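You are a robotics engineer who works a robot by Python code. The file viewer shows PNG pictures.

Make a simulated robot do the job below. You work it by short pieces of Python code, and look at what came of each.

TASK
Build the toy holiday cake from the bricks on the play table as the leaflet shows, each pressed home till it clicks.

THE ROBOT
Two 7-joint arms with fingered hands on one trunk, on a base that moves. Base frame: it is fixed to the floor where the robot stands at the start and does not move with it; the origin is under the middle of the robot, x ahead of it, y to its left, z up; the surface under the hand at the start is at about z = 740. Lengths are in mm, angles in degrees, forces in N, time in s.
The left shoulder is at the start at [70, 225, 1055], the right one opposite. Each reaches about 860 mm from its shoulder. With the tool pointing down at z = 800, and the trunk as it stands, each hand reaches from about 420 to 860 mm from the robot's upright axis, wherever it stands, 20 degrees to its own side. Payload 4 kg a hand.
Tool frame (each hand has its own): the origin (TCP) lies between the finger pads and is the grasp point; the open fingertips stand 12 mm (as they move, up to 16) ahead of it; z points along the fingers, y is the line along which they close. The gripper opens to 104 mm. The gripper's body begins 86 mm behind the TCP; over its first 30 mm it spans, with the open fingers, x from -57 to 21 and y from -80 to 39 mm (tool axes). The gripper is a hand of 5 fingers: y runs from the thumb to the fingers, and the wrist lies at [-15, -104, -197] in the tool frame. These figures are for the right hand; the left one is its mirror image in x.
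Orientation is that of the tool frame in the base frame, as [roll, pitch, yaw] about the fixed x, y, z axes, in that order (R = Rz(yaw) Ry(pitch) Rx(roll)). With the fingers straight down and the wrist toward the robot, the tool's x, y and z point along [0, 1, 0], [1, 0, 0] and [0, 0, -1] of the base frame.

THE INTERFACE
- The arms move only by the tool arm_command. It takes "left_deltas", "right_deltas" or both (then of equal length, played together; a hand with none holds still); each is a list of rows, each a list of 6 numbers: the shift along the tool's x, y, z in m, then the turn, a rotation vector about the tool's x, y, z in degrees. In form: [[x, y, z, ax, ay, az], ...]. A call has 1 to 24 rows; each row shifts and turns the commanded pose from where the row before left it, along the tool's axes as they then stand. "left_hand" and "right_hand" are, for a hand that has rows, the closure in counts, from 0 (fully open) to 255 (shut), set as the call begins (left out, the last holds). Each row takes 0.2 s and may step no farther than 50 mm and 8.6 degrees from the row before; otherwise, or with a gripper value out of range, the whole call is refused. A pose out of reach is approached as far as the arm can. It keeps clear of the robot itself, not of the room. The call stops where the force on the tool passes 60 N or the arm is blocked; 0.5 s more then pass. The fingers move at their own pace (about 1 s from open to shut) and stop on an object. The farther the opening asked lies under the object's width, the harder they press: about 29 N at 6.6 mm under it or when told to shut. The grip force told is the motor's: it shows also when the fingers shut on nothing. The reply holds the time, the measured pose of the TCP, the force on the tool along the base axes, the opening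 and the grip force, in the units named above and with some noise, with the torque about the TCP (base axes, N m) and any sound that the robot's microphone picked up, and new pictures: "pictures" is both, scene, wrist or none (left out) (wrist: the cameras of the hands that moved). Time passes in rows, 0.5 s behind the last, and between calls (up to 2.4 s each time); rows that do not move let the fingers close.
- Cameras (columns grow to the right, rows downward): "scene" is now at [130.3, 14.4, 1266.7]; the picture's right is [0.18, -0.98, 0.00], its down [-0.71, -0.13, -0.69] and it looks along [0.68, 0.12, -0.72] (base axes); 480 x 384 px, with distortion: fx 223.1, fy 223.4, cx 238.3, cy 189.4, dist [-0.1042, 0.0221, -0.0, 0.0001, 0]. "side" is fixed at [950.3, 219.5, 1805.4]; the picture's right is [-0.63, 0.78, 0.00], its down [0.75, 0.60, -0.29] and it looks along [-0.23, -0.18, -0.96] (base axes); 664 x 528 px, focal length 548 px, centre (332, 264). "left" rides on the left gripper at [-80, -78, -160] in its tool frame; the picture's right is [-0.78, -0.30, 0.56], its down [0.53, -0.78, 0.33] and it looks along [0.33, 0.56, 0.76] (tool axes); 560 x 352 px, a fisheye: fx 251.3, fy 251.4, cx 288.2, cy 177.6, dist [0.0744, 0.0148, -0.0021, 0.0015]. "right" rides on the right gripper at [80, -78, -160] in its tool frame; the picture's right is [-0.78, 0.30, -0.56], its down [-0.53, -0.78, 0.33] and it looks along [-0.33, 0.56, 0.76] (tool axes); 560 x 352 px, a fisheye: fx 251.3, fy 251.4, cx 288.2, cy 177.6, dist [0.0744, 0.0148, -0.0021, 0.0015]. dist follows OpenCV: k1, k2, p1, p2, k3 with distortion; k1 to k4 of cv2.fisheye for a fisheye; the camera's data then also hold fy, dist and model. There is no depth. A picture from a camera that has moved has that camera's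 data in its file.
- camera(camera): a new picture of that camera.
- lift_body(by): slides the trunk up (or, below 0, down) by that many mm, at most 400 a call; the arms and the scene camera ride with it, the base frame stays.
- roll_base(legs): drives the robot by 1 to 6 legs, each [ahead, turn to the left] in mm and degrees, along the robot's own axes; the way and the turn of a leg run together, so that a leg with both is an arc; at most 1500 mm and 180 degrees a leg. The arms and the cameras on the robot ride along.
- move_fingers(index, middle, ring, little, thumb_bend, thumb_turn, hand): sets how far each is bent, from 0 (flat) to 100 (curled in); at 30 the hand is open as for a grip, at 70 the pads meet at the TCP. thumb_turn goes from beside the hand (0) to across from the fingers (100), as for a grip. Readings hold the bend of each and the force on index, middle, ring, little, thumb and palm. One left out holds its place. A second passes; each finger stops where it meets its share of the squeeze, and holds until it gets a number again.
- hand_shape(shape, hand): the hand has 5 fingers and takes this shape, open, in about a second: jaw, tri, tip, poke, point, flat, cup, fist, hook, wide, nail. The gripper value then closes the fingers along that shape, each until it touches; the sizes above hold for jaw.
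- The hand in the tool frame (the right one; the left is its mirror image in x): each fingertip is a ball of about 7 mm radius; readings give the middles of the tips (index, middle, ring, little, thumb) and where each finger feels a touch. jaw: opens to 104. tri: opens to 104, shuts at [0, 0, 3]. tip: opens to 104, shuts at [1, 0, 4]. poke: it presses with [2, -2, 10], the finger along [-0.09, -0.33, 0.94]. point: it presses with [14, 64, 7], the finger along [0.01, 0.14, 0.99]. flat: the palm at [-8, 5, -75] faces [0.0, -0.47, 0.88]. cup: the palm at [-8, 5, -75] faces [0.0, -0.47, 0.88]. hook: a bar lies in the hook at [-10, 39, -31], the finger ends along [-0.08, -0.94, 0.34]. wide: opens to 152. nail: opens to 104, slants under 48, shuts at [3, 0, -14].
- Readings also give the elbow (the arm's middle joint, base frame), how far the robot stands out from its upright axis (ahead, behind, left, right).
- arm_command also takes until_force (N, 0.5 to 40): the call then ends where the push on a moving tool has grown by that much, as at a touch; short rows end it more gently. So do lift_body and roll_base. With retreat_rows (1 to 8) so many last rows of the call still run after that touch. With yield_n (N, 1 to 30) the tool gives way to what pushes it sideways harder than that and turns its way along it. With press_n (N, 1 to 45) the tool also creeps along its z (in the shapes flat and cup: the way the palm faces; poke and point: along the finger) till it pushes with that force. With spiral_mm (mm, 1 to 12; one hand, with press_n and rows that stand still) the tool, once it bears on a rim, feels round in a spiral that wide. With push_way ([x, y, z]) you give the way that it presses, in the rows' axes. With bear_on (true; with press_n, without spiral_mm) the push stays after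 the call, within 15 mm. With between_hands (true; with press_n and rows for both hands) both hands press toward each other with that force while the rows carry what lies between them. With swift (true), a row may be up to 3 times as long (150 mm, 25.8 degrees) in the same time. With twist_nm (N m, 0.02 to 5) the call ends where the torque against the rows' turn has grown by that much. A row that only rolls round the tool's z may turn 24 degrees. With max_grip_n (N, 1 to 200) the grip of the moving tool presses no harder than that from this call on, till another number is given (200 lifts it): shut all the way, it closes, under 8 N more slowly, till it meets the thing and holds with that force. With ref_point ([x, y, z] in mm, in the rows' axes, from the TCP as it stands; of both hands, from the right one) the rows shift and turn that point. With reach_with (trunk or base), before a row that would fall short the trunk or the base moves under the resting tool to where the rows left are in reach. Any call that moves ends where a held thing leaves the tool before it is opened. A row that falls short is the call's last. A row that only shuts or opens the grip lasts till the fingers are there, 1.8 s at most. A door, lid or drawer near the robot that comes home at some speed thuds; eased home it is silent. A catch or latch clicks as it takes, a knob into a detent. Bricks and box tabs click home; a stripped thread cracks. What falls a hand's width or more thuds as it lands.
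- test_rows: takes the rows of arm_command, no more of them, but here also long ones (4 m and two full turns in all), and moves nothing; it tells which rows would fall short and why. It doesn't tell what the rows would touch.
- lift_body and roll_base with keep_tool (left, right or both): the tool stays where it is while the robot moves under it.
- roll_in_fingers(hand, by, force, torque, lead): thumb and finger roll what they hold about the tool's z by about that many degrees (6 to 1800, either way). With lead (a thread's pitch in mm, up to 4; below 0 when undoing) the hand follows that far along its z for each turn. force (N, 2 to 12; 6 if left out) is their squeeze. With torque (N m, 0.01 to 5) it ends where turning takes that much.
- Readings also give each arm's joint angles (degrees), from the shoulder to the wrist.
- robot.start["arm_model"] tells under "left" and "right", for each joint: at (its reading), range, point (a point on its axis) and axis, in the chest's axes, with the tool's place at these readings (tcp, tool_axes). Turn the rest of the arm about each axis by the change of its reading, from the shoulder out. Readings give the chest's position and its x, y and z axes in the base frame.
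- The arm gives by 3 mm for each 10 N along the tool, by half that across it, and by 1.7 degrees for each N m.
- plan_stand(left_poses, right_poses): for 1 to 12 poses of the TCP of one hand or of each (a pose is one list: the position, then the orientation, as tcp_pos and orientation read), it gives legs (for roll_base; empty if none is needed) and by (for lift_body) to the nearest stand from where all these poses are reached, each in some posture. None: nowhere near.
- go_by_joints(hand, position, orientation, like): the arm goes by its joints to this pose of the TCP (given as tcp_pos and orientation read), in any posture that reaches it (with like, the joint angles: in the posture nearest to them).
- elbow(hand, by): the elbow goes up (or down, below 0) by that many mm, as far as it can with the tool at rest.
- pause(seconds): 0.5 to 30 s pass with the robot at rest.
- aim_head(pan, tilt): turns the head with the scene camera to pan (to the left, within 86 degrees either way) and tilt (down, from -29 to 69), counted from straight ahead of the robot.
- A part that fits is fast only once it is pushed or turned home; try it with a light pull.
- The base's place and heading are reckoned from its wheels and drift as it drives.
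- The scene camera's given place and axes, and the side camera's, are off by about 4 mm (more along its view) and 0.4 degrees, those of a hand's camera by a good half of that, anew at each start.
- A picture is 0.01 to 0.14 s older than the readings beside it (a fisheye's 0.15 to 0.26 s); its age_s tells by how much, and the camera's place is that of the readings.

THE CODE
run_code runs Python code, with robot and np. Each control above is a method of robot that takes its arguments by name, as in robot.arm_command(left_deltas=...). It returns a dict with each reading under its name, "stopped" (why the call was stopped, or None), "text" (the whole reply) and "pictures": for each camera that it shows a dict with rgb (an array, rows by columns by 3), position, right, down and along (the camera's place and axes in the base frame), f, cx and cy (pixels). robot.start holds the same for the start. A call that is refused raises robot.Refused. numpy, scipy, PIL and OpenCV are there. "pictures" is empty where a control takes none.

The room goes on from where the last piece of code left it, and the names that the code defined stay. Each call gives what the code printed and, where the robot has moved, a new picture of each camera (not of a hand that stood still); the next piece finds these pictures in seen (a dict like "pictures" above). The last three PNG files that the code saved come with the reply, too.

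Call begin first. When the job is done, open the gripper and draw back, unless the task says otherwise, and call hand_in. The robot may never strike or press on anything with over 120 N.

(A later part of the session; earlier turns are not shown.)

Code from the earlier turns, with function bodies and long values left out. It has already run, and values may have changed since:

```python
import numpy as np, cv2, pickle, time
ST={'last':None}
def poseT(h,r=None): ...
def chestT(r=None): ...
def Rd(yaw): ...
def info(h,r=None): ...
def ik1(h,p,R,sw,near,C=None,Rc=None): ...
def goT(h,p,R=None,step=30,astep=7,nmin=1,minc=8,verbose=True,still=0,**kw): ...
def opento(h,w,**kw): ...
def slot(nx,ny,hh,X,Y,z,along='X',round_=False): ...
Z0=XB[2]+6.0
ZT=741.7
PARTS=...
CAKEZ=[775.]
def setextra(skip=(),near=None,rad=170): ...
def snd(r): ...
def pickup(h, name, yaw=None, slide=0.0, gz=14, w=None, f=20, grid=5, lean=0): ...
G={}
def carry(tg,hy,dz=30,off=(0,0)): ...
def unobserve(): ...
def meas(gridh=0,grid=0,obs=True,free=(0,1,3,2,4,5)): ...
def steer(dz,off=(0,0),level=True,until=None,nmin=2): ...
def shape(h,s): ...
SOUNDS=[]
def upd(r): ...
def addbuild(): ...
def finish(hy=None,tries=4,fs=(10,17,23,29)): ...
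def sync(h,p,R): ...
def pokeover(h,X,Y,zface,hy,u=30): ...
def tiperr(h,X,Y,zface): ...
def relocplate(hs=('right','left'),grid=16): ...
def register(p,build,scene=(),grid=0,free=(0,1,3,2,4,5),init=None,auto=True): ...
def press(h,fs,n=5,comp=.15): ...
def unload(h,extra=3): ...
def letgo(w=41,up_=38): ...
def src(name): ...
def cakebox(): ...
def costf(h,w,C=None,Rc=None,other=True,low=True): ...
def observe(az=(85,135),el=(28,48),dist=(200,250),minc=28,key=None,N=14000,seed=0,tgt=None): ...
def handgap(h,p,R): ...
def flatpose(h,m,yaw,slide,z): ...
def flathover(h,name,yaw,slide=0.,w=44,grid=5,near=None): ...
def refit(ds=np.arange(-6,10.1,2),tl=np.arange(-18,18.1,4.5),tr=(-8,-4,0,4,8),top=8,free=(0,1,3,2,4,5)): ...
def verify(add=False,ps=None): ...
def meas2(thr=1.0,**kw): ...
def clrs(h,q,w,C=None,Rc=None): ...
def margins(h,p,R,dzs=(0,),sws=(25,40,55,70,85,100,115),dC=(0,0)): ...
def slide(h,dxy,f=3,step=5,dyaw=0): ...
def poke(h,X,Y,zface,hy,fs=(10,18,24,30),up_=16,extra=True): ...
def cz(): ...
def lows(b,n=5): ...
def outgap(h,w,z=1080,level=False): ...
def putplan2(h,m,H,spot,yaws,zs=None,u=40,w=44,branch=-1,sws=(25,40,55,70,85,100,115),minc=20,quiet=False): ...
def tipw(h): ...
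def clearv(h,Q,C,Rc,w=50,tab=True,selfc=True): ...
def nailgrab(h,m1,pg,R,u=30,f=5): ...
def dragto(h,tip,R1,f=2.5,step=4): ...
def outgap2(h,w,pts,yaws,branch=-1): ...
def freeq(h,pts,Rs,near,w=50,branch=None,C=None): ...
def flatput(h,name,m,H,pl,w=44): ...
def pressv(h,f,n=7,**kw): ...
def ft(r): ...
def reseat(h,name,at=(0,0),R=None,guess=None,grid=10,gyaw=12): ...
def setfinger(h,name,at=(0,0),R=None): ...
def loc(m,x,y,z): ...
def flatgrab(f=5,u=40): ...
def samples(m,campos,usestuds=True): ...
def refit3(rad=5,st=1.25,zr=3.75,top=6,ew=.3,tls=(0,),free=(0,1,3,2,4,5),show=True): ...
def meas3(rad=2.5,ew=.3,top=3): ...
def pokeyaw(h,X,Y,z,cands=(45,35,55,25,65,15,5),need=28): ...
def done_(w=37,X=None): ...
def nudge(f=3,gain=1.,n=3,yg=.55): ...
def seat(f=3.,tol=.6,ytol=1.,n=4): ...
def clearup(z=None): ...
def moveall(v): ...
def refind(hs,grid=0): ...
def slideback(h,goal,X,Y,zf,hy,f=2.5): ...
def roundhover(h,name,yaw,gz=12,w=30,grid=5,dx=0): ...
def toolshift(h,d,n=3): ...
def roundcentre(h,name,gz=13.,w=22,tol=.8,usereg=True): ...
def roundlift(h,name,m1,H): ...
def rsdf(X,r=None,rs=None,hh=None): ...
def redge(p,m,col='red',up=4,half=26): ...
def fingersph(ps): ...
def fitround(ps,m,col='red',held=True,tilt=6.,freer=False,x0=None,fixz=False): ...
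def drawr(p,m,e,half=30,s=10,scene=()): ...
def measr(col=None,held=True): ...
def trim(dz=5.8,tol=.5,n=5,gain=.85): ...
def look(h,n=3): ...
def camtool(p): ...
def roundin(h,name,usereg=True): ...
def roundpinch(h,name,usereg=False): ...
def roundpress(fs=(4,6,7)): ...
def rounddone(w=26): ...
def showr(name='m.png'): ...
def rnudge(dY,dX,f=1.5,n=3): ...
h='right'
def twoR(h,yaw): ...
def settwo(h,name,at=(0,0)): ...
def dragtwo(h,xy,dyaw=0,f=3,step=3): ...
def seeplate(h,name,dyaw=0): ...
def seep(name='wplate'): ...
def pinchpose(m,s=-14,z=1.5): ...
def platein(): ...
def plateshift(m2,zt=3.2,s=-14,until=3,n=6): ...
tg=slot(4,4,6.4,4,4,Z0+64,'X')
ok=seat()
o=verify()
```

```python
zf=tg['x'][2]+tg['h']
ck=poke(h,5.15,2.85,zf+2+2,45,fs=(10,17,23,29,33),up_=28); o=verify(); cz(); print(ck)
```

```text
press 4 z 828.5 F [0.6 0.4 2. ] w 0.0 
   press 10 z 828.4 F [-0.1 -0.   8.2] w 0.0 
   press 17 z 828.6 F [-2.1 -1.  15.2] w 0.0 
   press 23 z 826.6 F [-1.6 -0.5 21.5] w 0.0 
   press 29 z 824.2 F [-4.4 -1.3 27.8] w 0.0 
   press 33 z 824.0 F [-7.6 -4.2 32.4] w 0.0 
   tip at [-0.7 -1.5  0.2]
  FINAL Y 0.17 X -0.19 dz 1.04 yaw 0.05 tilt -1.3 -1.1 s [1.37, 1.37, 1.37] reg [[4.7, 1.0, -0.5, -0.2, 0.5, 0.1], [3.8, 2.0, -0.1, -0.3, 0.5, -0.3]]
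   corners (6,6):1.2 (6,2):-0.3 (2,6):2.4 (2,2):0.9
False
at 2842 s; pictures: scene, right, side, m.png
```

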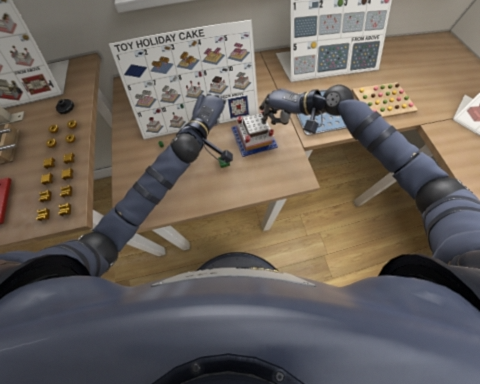

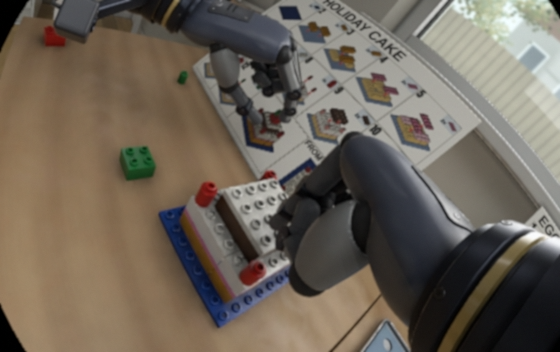

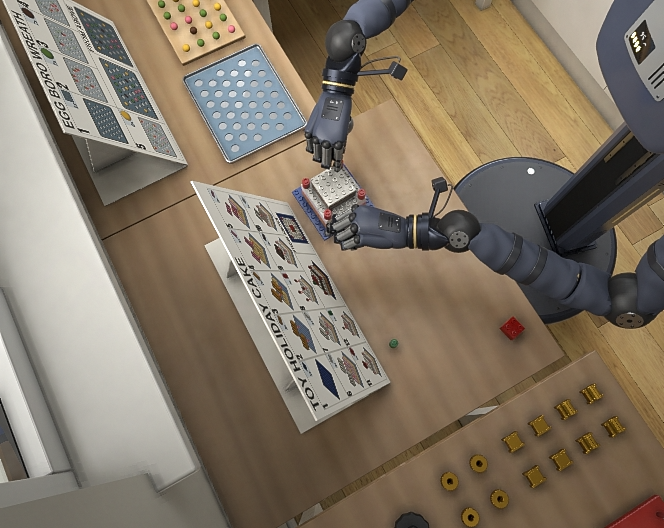

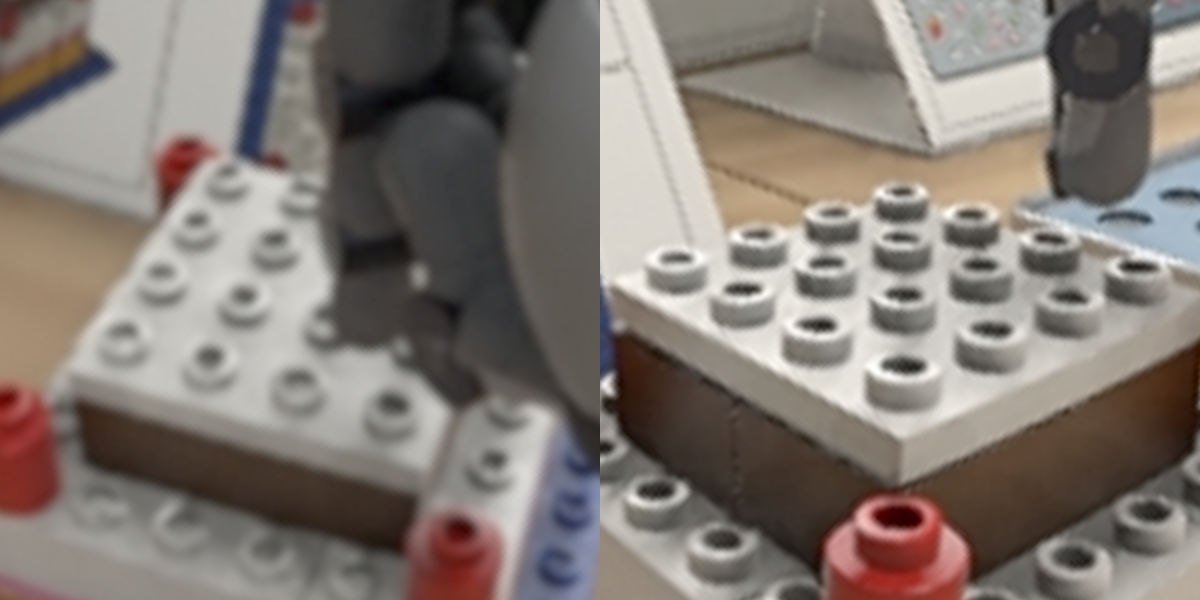

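```python
ck=poke(h,3.55,4.4,zf+1.3+3.6,45,fs=(10,18,25,31,36),up_=28); o=verify(); cz(); print(ck)
```

```text
press 4 z 830.4 F [-0.4 -0.2  3. ] w 0.0 
   press 10 z 830.2 F [-1.  -0.6  8.4] w 0.0 
   press 18 z 830.5 F [-1.1 -1.3 17.4] w 0.0 
   press 25 z 828.5 F [-2.7 -1.6 24. ] w 0.0 
   press 31 z 829.8 F [-0.3 -0.7 30.4] w 0.0 
   press 36 z 829.9 F [ 3.8 -0.6 35.6] w 0.0 
   tip at [-1.5  1.4  5.4]
   (wide search right: 0.55 -> 1.00)
  FINAL Y 0.28 X 0.11 dz 0.08 yaw 0.20 tilt 0.2 0.2 s [1.3, 1.3, 1.3] reg [[-1.7, -2.3, -1.1, -0.4, 0.5, 0.1], [0.1, -0.8, 0.1, -0.4, 0.5, -0.2]]
   corners (6,6):0.1 (6,2):0.4 (2,6):-0.2 (2,2):0.1
False
at 2857 s; pictures: scene, right, side, m.png
```

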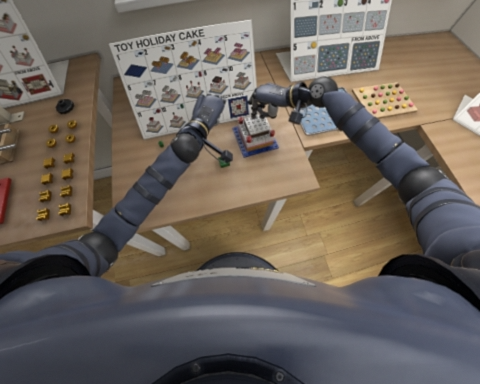

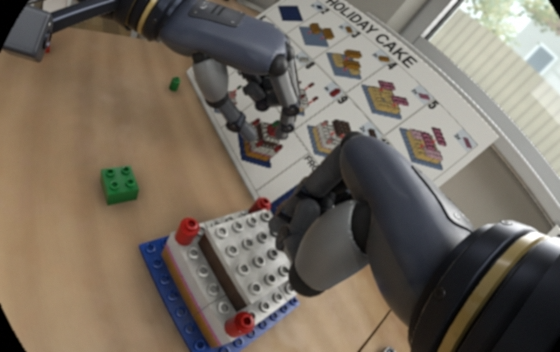

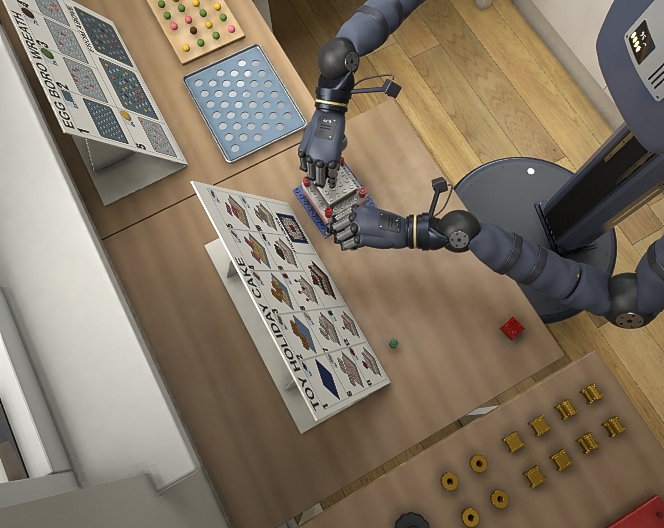

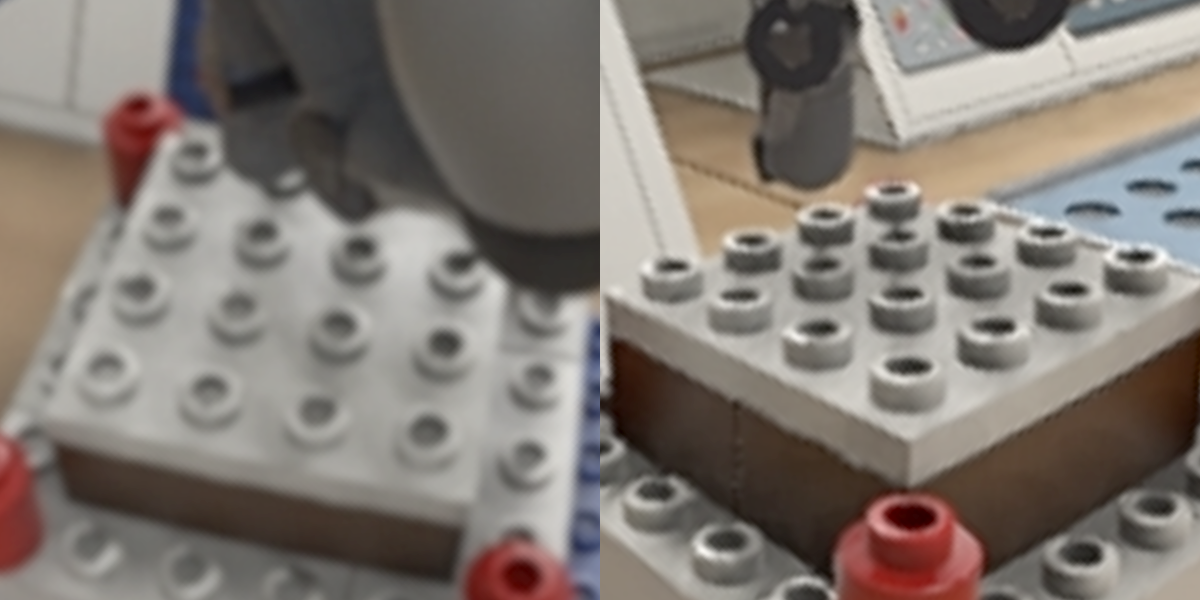

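```python
ck=poke(h,4.5,3.5,zf+.3+3.6,45,fs=(10,18,25,31,36),up_=28); o=verify(); cz(); print(ck)
```

```text
press 4 z 829.9 F [-0.6 -0.4  2.5] w 0.0 
   press 10 z 829.8 F [-1.5 -1.4  8.2] w 0.0 
   press 18 z 829.4 F [-3.2 -1.4 17.8] w 0.0 
   press 25 z 829.7 F [-4.8 -1.7 24.7] w 0.0 
   press 31 z 828.4 F [-4.2 -2.6 30. ] w 0.0 
   >>> heard: click at 2867.7
   press 36 z 827.9 F [-5.5 -3.1 35. ] w 0.0 
   tip at [-1.   1.3  4.8]
  FINAL Y 0.34 X 0.21 dz -0.18 yaw 0.04 tilt -0.3 -0.1 s [1.33, 1.33, 0.91] reg [[1.4, -1.2, -1.6, -0.2, 0.5, 0.1], [0.5, -0.7, 0.0, -0.4, 0.5, -0.2]]
   corners (6,6):-0.1 (6,2):-0.4 (2,6):0.1 (2,2):-0.3
True
at 2871 s; pictures: scene, right, side, m.png
```

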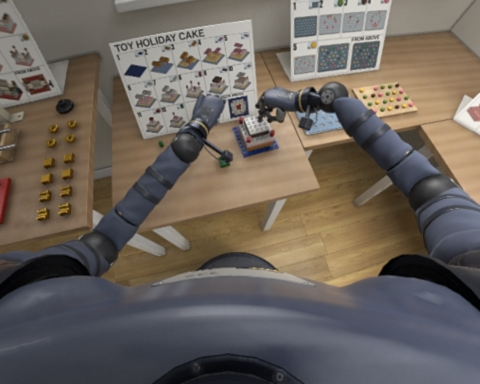

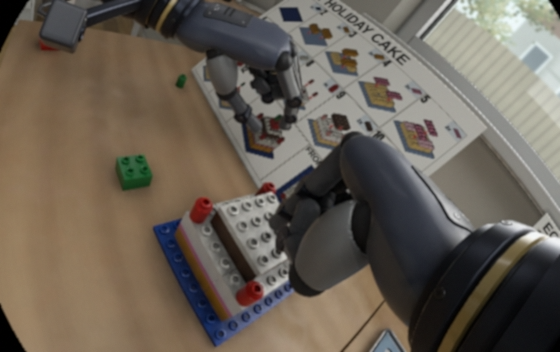

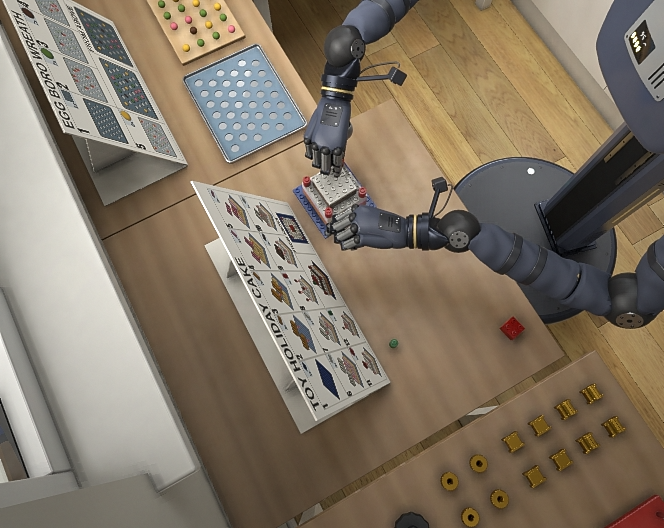

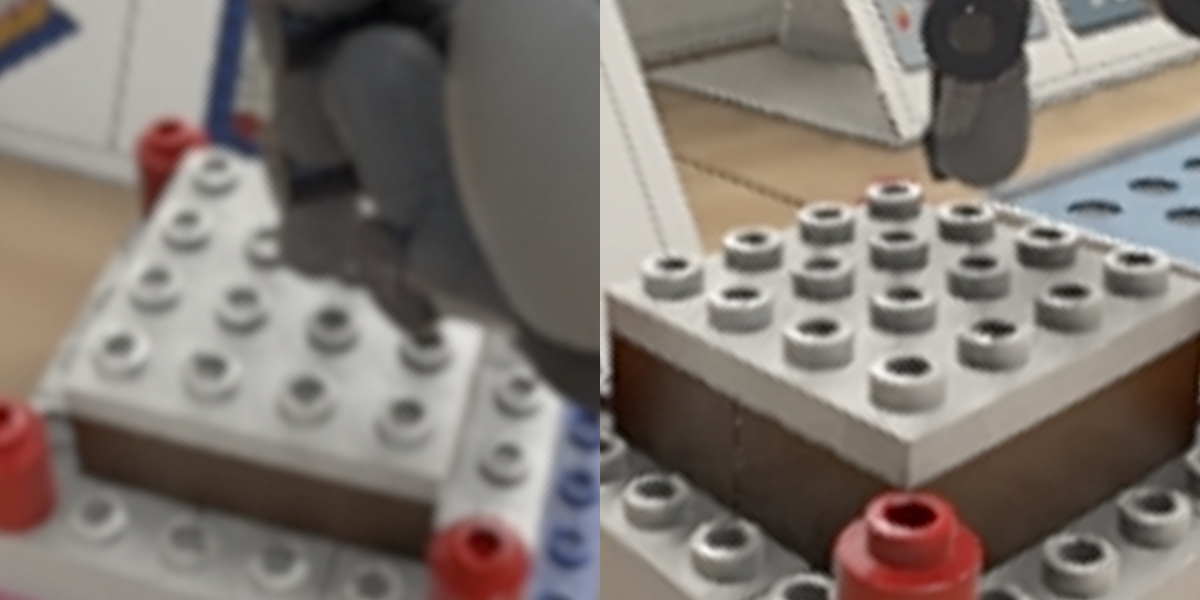

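```python
addbuild()
slideback('right',(208,146),4,4,Z0+70.4,45)
refind(['right','left'])
```

```text
plate now [229.1 149.2   3.8]
  slide [-21.1  -3.2] (79, 57)
   pressv 3.5 tips [[229.6, 148.3, 81.0], [216.9, 135.5, 121.5]] F [ 0.1 -0.3  1.5] [5.4, 0.1, 0.0, 0.0, 0.0, 0.0] w 0.0 
  tip [-0.6 -0.4  6.3]
  tip [205.7 143.3 825.2] F [1.2 0.9 4. ] q [ 38.  35. -50.  87.  84. -42. -36.] sw 58 cz 1197 [('leaf', 111), ('strutR', 120)] 
   right [-0.6 -1.2 -1.2  0.2  0.5  0.1] 1.06
   left [-1.3 -0.7  0.2 -0.1  0.5 -0.2] 1.4
  plate now [204.3 143.2   3.9]
at 2881 s; pictures: scene, right, side
```

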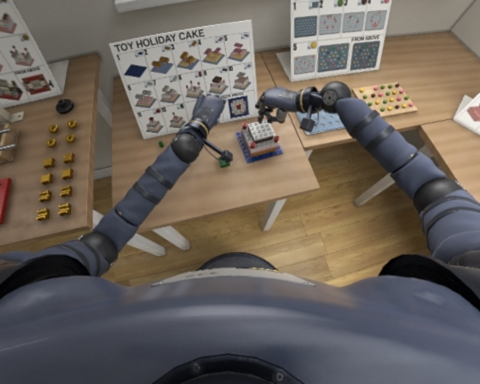

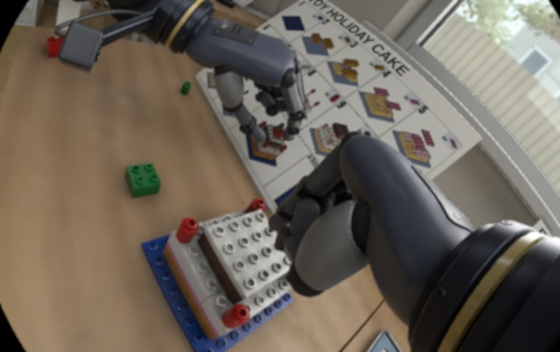

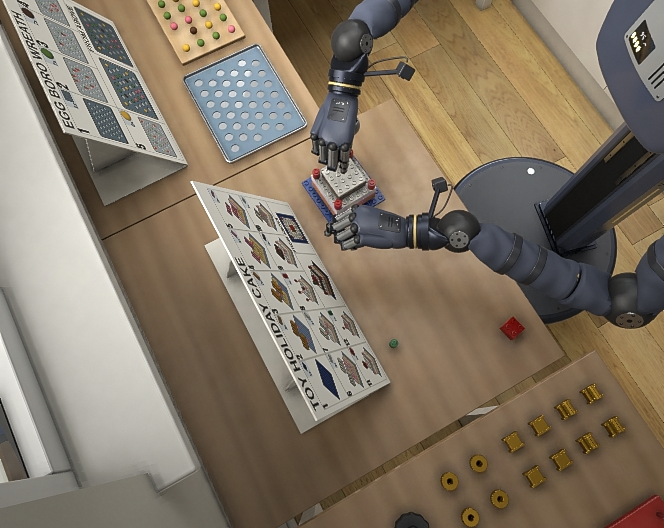

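```python
p=poseT('right')[0]; goT('right',[p[0]-10,p[1]-20,CAKEZ[0]+75],verbose=False)
G['h']='left'; unobserve(); shape('right','tip'); opento('right',20)
h='left'; C,Rc=chestT(); m=PARTS['r2x2']; setextra(['r2x2'],m['x'])
for yaw in (12.6,-77.4):
    for sw in (40,55,70,85):
        R=Rd(yaw); p=np.r_[m['x'][:2],ZT+16]
        q,mg=ik1(h,p,R,sw,np.array([-20,40,-10,130,10,-70,40.])); print(yaw,sw,round(mg),np.round(q),[k[:2] for k in clrs(h,q,46) if k[0] not in('table',)][:3])
```

```text
path 5 clr [57, 97, 155, 225]
  real clr [96, 270]
r T [ 119.  -130.6 1051.4] yaw 14.8 tilt [-0.1  0. ] F [0.2 0.5 0.3] w 0.0 gf 0.0 q [ 54  67 -34 100  83 -76  -5] clr 357 table 58 stop None []
12.6 40 10 [-30.  30.  -9. 134. -10. -75.  56.] [('ltable', 41), ('lstuff', 74), ('leaf', 206)]
12.6 55 10 [-26.  43. -19. 134.  -8. -77.  70.] [('ltable', 41), ('lstuff', 74), ('lkit', 172)]
12.6 70 10 [-17.  55. -32. 134.  -6. -79.  85.] [('ltable', 41), ('lstuff', 74), ('lkit', 125)]
12.6 85 10 [  2.  65. -55. 134.  -4. -80.  99.] [('ltable', 41), ('lstuff', 74), ('lkit', 80)]
-77.4 40 26 [-21.  25.  16. 118.  62. -84. -63.] [('ltable', 21), ('lstuff', 29), ('lkit', 120)]
-77.4 55 26 [-24.  37.   9. 118.  68. -72. -57.] [('ltable', 21), ('lstuff', 29), ('lkit', 102)]
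-77.4 70 26 [-26.  50.   2. 118.  74. -60. -53.] [('ltable', 21), ('lstuff', 29), ('lkit', 82)]
-77.4 85 26 [-25.  62.  -7. 118.  79. -47. -49.] [('ltable', 21), ('lstuff', 29), ('lkit', 62)]
at 2888 s; pictures: scene, right, side
```

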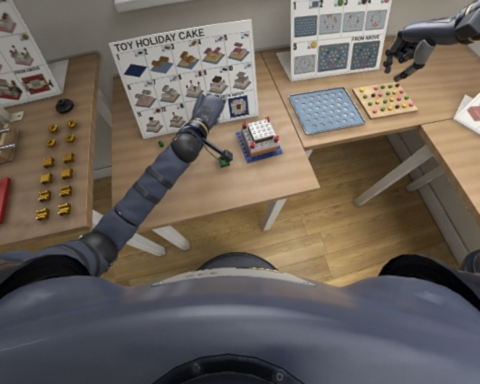

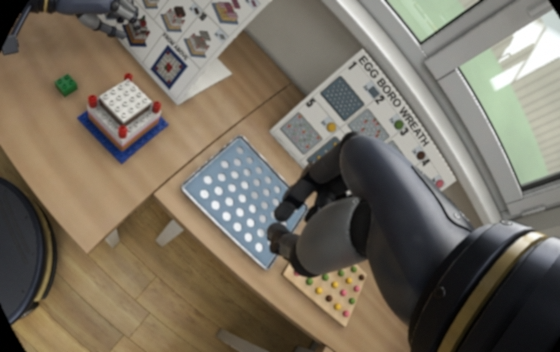

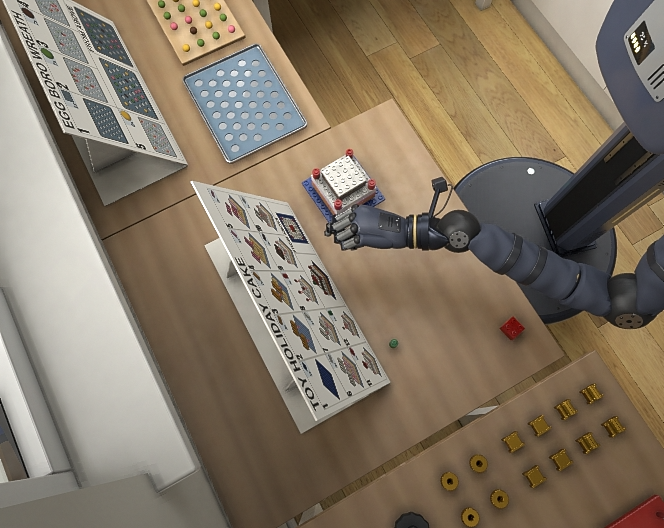

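```python
code=open('lib60.py').read().replace("ends=False):","ends=False,hov=42,lift=(0,0,40),sws=(40,55,70,85)):").replace("p+[0,0,42],R,sws=(40,55,70,85)","p+[0,0,hov],R,sws=sws").replace("poseT(h)[0]+[0,0,40]","poseT(h)[0]+np.array(lift)")
open('lib62.py','w').write(code); exec(code); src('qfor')
R=Rd(12.6)
for dz in (20,30,42): q,mg=ik1(h,np.r_[m['x'][:2],ZT+15+dz],R,50,np.array([-26,40,-15,134,-8,-77,66.])); print(dz,np.round(q),round(mg))
print(chestT()[0])
```

```text
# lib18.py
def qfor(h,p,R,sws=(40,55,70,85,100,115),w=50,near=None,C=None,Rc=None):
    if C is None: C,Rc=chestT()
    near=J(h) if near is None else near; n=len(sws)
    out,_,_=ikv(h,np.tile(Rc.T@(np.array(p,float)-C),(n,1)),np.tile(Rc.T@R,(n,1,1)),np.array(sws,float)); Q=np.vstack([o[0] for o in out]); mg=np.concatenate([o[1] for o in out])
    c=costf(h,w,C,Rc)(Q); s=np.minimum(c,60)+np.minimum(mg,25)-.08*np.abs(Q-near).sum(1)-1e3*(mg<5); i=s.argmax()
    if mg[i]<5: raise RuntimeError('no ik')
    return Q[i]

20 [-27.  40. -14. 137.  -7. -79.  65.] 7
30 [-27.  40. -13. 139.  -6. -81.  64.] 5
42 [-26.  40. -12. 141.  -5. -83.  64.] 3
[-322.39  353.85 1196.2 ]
at 2888 s; pictures: none, as the robot has not moved
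```

```python
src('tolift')
r=upd(robot.lift_body(by=50)); print(r['stopped'],chestT()[0]); info('left')
for dz in (0,42): q,mg=ik1(h,np.r_[m['x'][:2],ZT+15+dz],R,50,np.array([-26,40,-15,134,-8,-77,66.])); print(dz,np.round(q),round(mg),[k[:2] for k in clrs(h,q,46) if k[0] not in('table',)][:3])
pickup('left','r2x2',yaw=12.6,slide=0,gz=11.5,w=46,f=20,hov=38,lift=(40,-30,45))
print(np.round(G['H'][1],1), ST['last']['left_touch'])
```

```text
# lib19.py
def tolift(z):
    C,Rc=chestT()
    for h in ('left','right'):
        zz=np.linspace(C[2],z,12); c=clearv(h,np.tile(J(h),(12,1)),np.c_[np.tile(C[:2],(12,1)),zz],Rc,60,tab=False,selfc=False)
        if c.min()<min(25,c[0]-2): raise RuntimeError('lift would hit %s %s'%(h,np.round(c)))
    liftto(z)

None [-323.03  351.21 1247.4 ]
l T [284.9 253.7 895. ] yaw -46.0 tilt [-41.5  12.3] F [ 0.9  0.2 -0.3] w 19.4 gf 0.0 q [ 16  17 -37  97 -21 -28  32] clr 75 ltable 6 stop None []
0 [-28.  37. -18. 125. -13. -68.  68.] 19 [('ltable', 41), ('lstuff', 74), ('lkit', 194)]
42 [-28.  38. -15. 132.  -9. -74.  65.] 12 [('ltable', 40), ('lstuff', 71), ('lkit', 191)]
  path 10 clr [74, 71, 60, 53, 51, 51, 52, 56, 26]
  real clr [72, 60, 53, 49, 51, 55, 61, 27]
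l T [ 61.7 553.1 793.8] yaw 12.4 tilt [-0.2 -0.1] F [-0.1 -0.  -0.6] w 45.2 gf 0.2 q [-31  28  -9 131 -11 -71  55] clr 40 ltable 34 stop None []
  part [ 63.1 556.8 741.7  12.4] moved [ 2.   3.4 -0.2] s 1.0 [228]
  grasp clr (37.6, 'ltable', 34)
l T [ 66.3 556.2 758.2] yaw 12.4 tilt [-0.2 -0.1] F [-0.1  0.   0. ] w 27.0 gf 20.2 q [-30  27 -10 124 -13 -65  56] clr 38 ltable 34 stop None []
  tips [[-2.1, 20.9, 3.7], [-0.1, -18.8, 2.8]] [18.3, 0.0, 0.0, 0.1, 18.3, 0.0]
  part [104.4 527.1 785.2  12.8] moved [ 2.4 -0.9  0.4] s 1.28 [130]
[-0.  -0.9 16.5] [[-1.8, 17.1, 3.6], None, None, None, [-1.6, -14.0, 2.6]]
at 2904 s; pictures: scene, right, left, side, p.png, h.png
```

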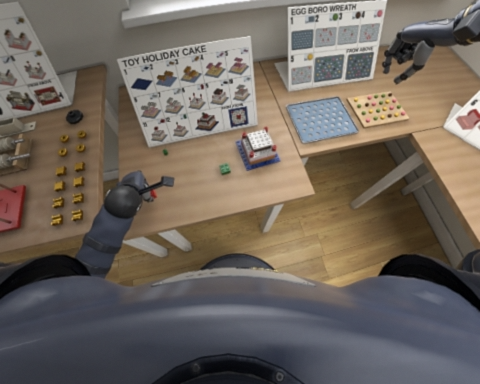

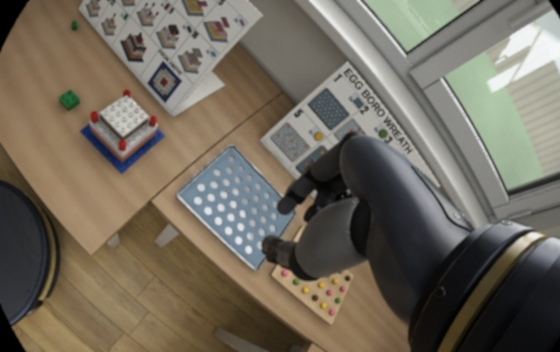

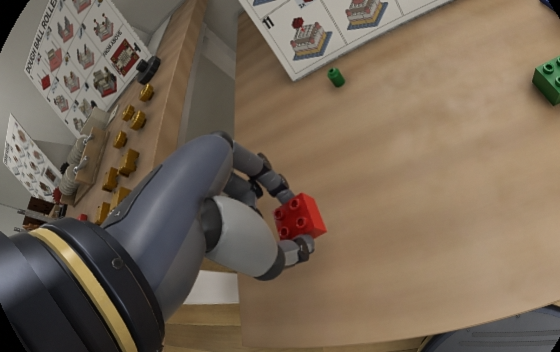

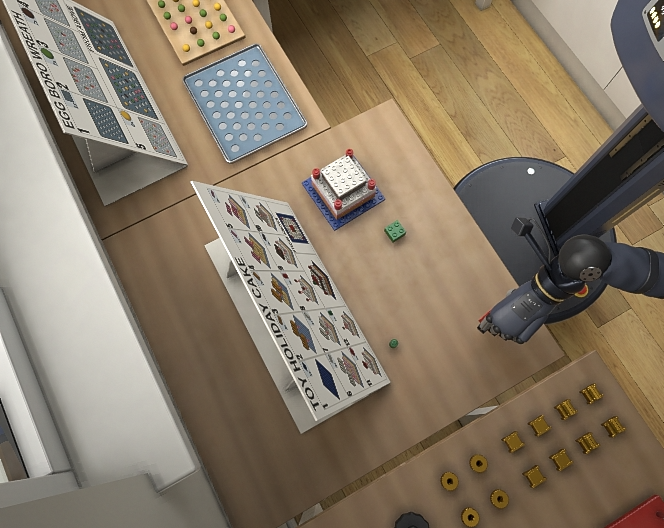

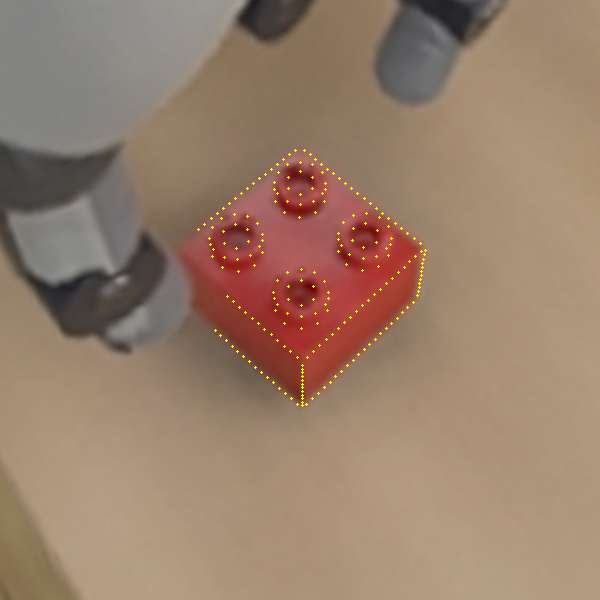

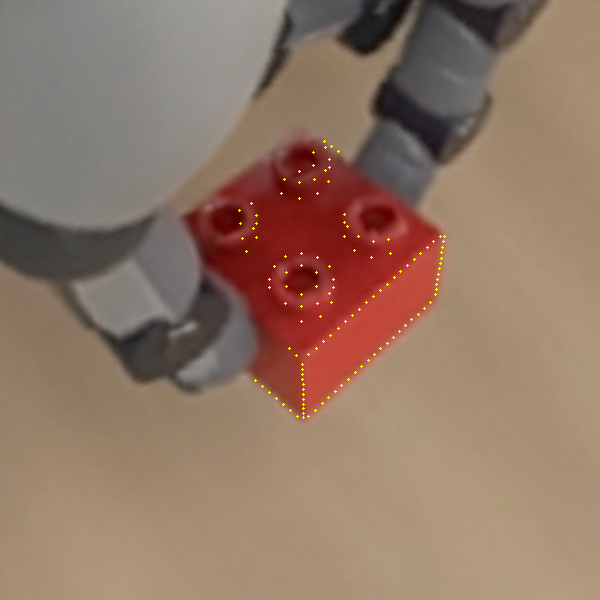

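```python
goT(h,[165,455,860],step=15,verbose=False)
tg=slot(2,2,19.2,4,4,Z0+70.4,'X'); carry(tg,-86,dz=24)
observe(az=(180,230),el=(20,40),N=30000,tgt=tg['x'][:3]+[0,0,-8])
meas(grid=2.5); refit3(top=4); cz()
```

```text
path 11 clr [69, 77, 73, 65, 46, 42, 42, 44, 49, 36]
  real clr [72, 71, 65, 46, 41, 43, 47, 55, 34]
l T [204.9 141.8 876.8] yaw -86.7 tilt [-0.2  0. ] F [ 0.7  0.2 -0.4] w 26.7 gf 20.0 q [ 47   5 -50  72  55 -68 -29] clr 104 parts 61 stop None []
l T [203.9 143.1 857.7] yaw -86.6 tilt [-0.3 -0.1] F [-0.1 -0.5  0.2] w 26.7 gf 19.5 q [ 46   5 -50  70  55 -66 -31] clr 131 leaf 62 stop None []
  obs c 48 [ 38.  40. -62.  66.  -1.  25.  47.] [265.  22. 842.] az/el [226.  24.] 202 los 1.00
  path 9 clr [250, 249, 223, 182, 145, 115, 95, 33]
  real clr [183, 96, 33]
r T [263.9  22.7 842.3] yaw 36.2 tilt [-44.2  -5.9] F [-0.4 -0.2  0.4] w 19.7 gf 0.1 q [ 38  40 -63  66   1  25  45] clr 112 leaf 58 stop None []
  reg [([0.1, -0.5, -1.0, 0.3, 0.1, -0.0], np.float64(1.27), 2721), ([-0.3, -0.8, 0.1, 0.1, 0.0, 0.1], np.float64(1.12), 2713)] held [-1.1 -0.9 -0.   0.5  0.3  0. ] 1.05 [137, 202]
  OFF Y -1.83 X -0.59 dz 24.23 yaw 0.15 tilt 0.1 0.2
   [([-0.0, 0.0, -0.0], 1.03), ([-0.0, 0.0, -0.0], 1.03), ([-0.1, -0.1, 0.0], 1.03), ([-0.1, -0.0, 0.0], 1.03)]
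  OFF Y -1.86 X -0.61 dz 24.21 yaw 0.10 tilt 0.2 0.2 H [-1.2 -0.2 16.5]
   corners (3,3):24.2 (3,5):24.3 (5,3):24.1 (5,5):24.2
at 2922 s; pictures: scene, right, left, side, m.png
```

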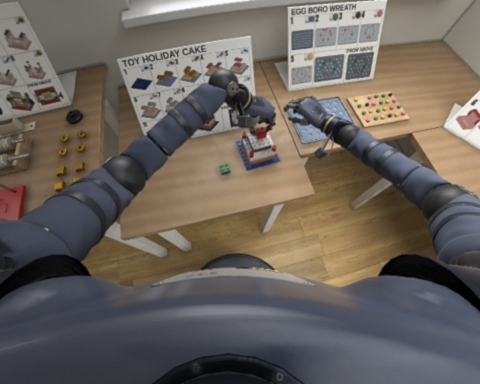

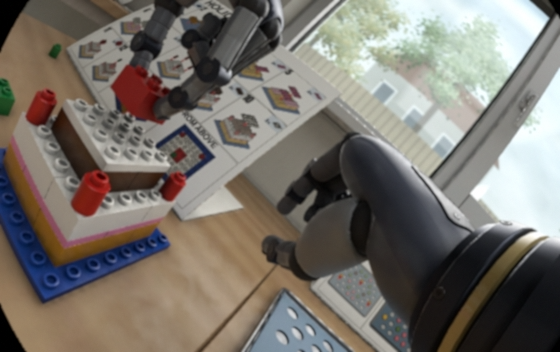

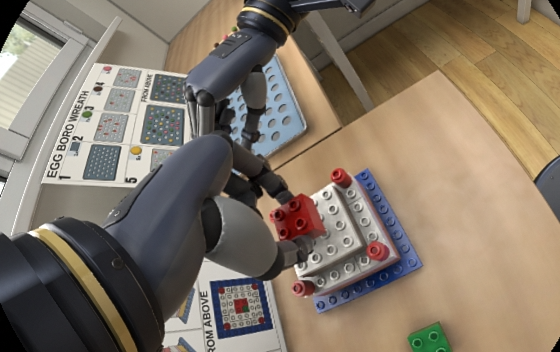

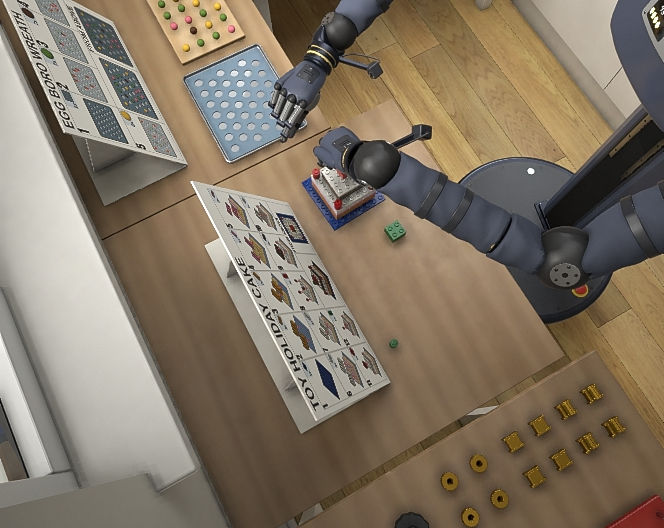

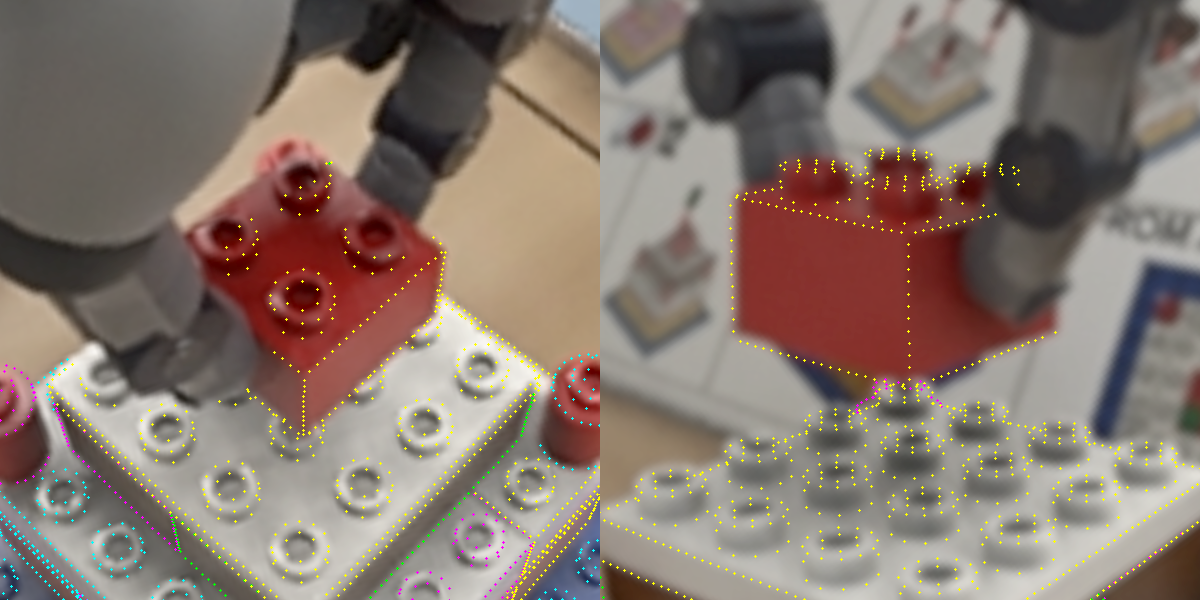

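```python
steer(12); meas3(); steer(6.5,until=3); meas3()
ok=seat(); print('seat',ok); cz()
```

```text
reg [([0.4, -0.9, -0.7, 0.2], 1.28), ([-0.4, -0.9, 0.1, 0.1], 1.12)]
   [([-0.1, -1.9, -0.3], 0.95), ([-0.1, -1.9, -0.3], 0.94), ([-0.1, -1.9, -0.3], 0.95)]
  OFF Y -0.05 X 0.75 dz 11.98 yaw -1.18 tilt -0.9 -1.5 H [-1.3  1.7 16.9]
  reg [([-0.7, -1.5, -1.0, 0.2], 1.28), ([-0.5, -0.9, 0.2, 0.1], 1.12)]
   [([-1.0, 0.7, 0.6], 0.88), ([-1.0, 0.7, 0.6], 0.88), ([-1.0, 0.7, 0.6], 0.88)]
  OFF Y 0.30 X -0.68 dz 6.18 yaw 0.80 tilt 0.4 0.9 H [-2.3  0.9 16.3]
   press 3.0 z 836.9 F [ 0.3 -0.1  1.4] w 25.2 
  reg [([0.2, -2.1, -1.4, 0.4], 1.27), ([-0.5, -0.9, 0.3, 0.1], 1.12)]
   [([1.3, -1.5, -0.6], 0.95), ([1.3, -1.6, -0.5], 0.95), ([1.3, -1.5, -0.6], 0.95)]
  OFF Y 0.34 X -0.33 dz 3.26 yaw 0.29 tilt 1.0 1.8 H [-1.1  2.6 16.9]
seat True
   corners (3,3):3.5 (3,5):4.0 (5,3):2.5 (5,5):3.0
at 2928 s; pictures: scene, left, side, m.png
```

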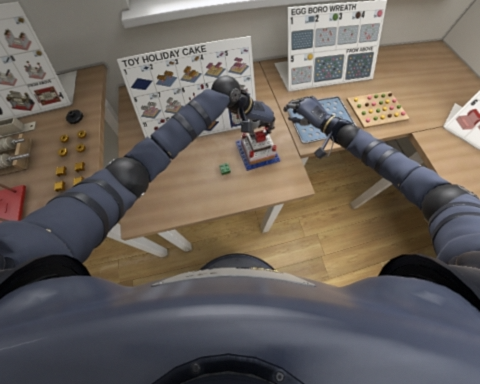

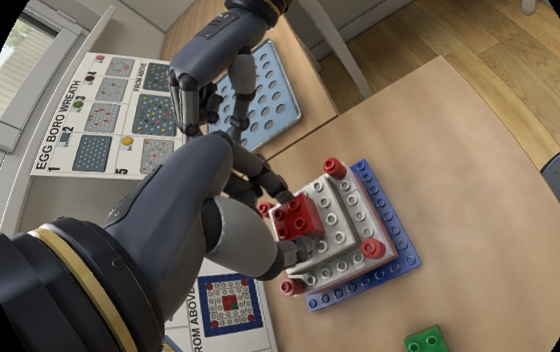

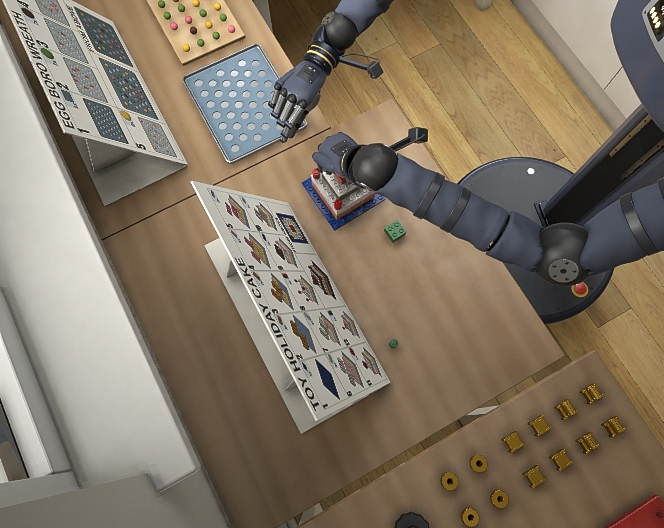

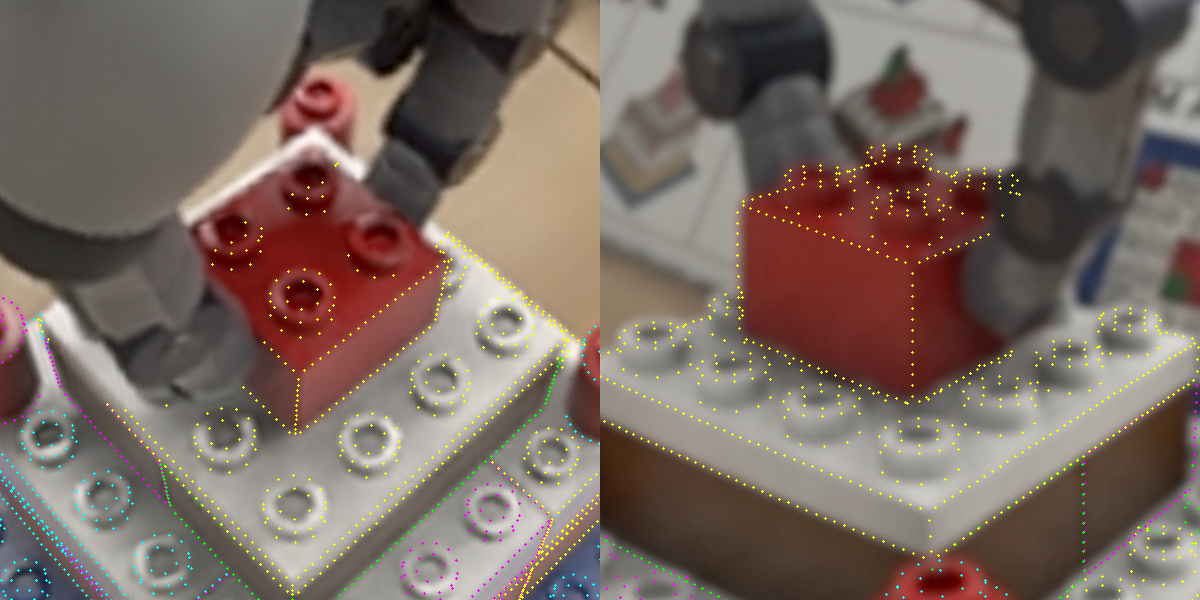

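```python
n0=len(SOUNDS); press('left',[6])
if SOUNDS[n0:]: letgo(42); verify(); cz()
else: ck=done_(42)
```

```text
press 6 z 836.5 F [0.  0.4 5. ] w 25.2 
   open F [-0.4  0.4  0.6]
  FINAL Y 0.34 X -0.32 dz 3.22 yaw 0.41 tilt -0.5 -2.7 s [1.11, 1.11, 1.11] reg [[0.7, -1.2, -2.2, -0.0, 0.3, 0.1], [-0.5, -0.8, 0.3, 0.1, 0.1, 0.2]]
   corners (5,5):2.6 (5,3):2.3 (3,5):4.1 (3,3):3.8
  poke yaw -45
  poke at 4.0 4.0 corners [2.6 2.3 4.1 3.8]
   press 4 z 848.2 F [0.2 0.  1.9] w 0.0 
   press 10 z 845.2 F [ 1.5 -0.6  7.4] w 0.0 
   >>> heard: click at 2945.0
   press 17 z 844.6 F [ 0.3  2.2 15.4] w 0.0 
   tip at [-2.5  0.1  3.2]
  FINAL Y 0.34 X -0.21 dz 0.12 yaw -0.42 tilt -0.5 -0.7 s [1.17, 1.16, 1.16] reg [[-0.5, -1.2, -1.9, 0.0, 0.6, -0.3], [-1.2, -0.6, 0.3, 0.1, 0.1, 0.2]]
   corners (5,5):0.1 (5,3):-0.2 (3,5):0.5 (3,3):0.2
CLICK True
at 2948 s; pictures: scene, left, side, m.png
```

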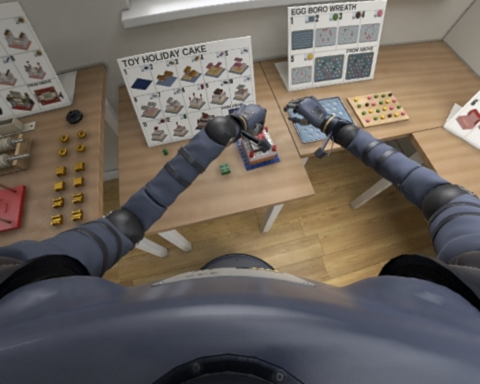

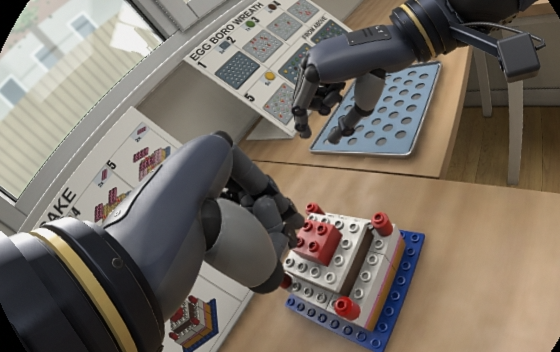

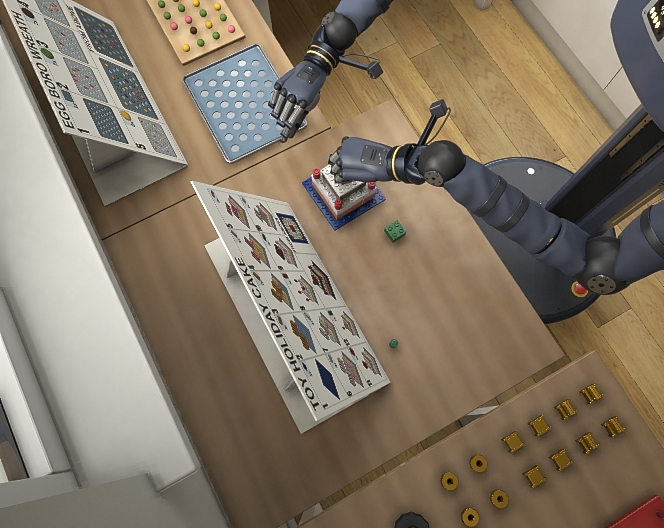

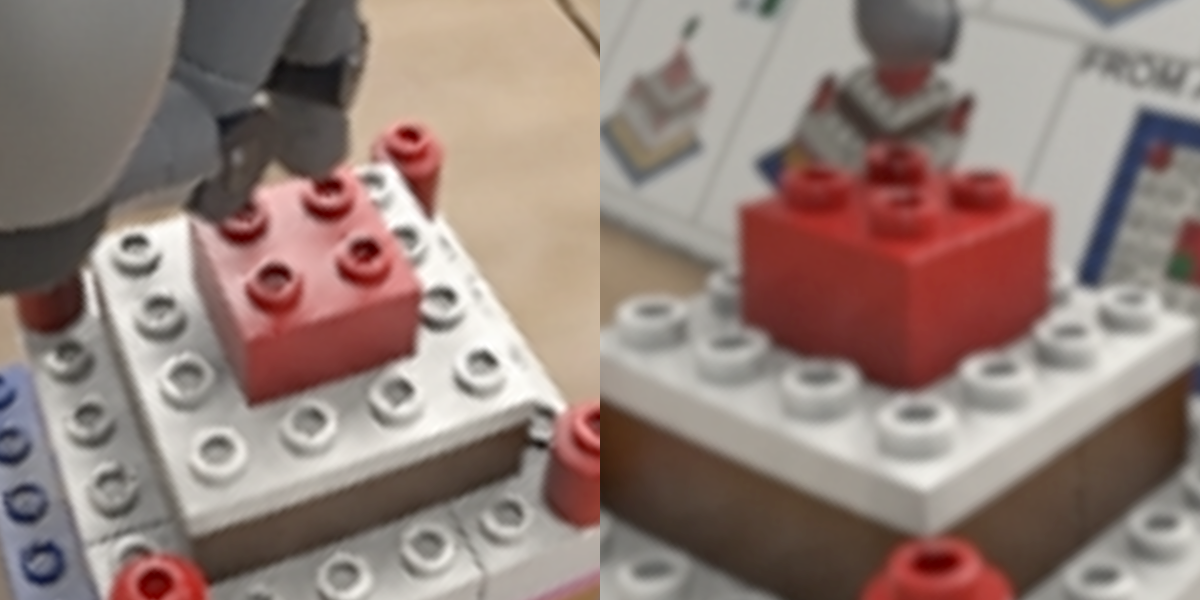

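```python
clearup(); opento('left',30)
h='left'; C,Rc=chestT(); m=PARTS['green1']; setextra(['green1'],m['x'])
for yaw in (-15,-30,-45,-60,-75):
    for sw in (45,60,75):
        R=Rd(yaw); p=np.r_[m['x'][:2],ZT+14.5]
        q,mg=ik1(h,p,R,sw,np.array([10,40,-20,95,30,-60,10.])); print(yaw,sw,round(mg),np.round(q),[k[:2] for k in clrs(h,q,30) if k[0] not in('table',)][:3])
```

```text
plate now [203.4 142.3   3.9]
  path 8 clr [43, 103, 132, 153, 183, 205, 221]
  real clr [102, 205, 229]
r T [ 119.8 -129.6 1050.9] yaw 14.7 tilt [-0.2 -0.1] F [ 0.   1.  -0.6] w 19.7 gf 0.1 q [ 42  65 -28 100  78 -73  -6] clr 360 table 58 stop None []
-15 45 54 [ 14.  31. -28.  90.  18. -55.  28.] [('leaf', 9), ('strutL', 17), ('lstuff', 54)]
-15 60 54 [ 22.  39. -43.  90.  20. -52.  40.] [('leaf', 9), ('strutL', 17), ('lstuff', 67)]
-15 75 54 [ 33.  46. -61.  90.  22. -48.  54.] [('leaf', 9), ('strutL', 17), ('lkit', 64)]
-30 45 55 [ 14.  32. -24.  87.  32. -52.   4.] [('leaf', 13), ('strutL', 19), ('lstuff', 51)]
-30 60 57 [ 21.  40. -39.  87.  35. -46.  15.] [('leaf', 13), ('strutL', 19), ('lstuff', 65)]
-30 75 57 [ 31.  47. -57.  87.  36. -40.  28.] [('leaf', 13), ('strutL', 19), ('lkit', 61)]
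-45 45 55 [ 16.  32. -22.  83.  47. -53. -21.] [('leaf', 18), ('strutL', 24), ('lstuff', 50)]
-45 60 61 [ 22.  40. -37.  83.  53. -45. -12.] [('leaf', 18), ('strutL', 24), ('lstuff', 65)]
-45 75 61 [ 32.  47. -55.  83.  57. -36.  -3.] [('leaf', 18), ('strutL', 24), ('lkit', 62)]
-60 45 55 [ 20.  32. -22.  77.  60. -57. -43.] [('leaf', 16), ('strutL', 29), ('lstuff', 52)]
-60 60 62 [ 25.  39. -37.  77.  68. -49. -38.] [('leaf', 16), ('strutL', 29), ('lstuff', 67)]
-60 75 67 [ 34.  46. -55.  77.  77. -40. -33.] [('leaf', 16), ('strutL', 29), ('lkit', 67)]
-75 45 51 [ 25.  31. -23.  69.  69. -64. -62.] [('leaf', 17), ('strutL', 25), ('lstuff', 60)]
-75 60 59 [ 30.  38. -39.  69.  80. -56. -59.] [('leaf', 17), ('strutL', 25), ('lstuff', 71)]
-75 75 67 [ 38.  44. -57.  69.  91. -47. -58.] [('leaf', 17), ('strutL', 25), ('lstuff', 79)]
at 2957 s; pictures: scene, right, left, side
```

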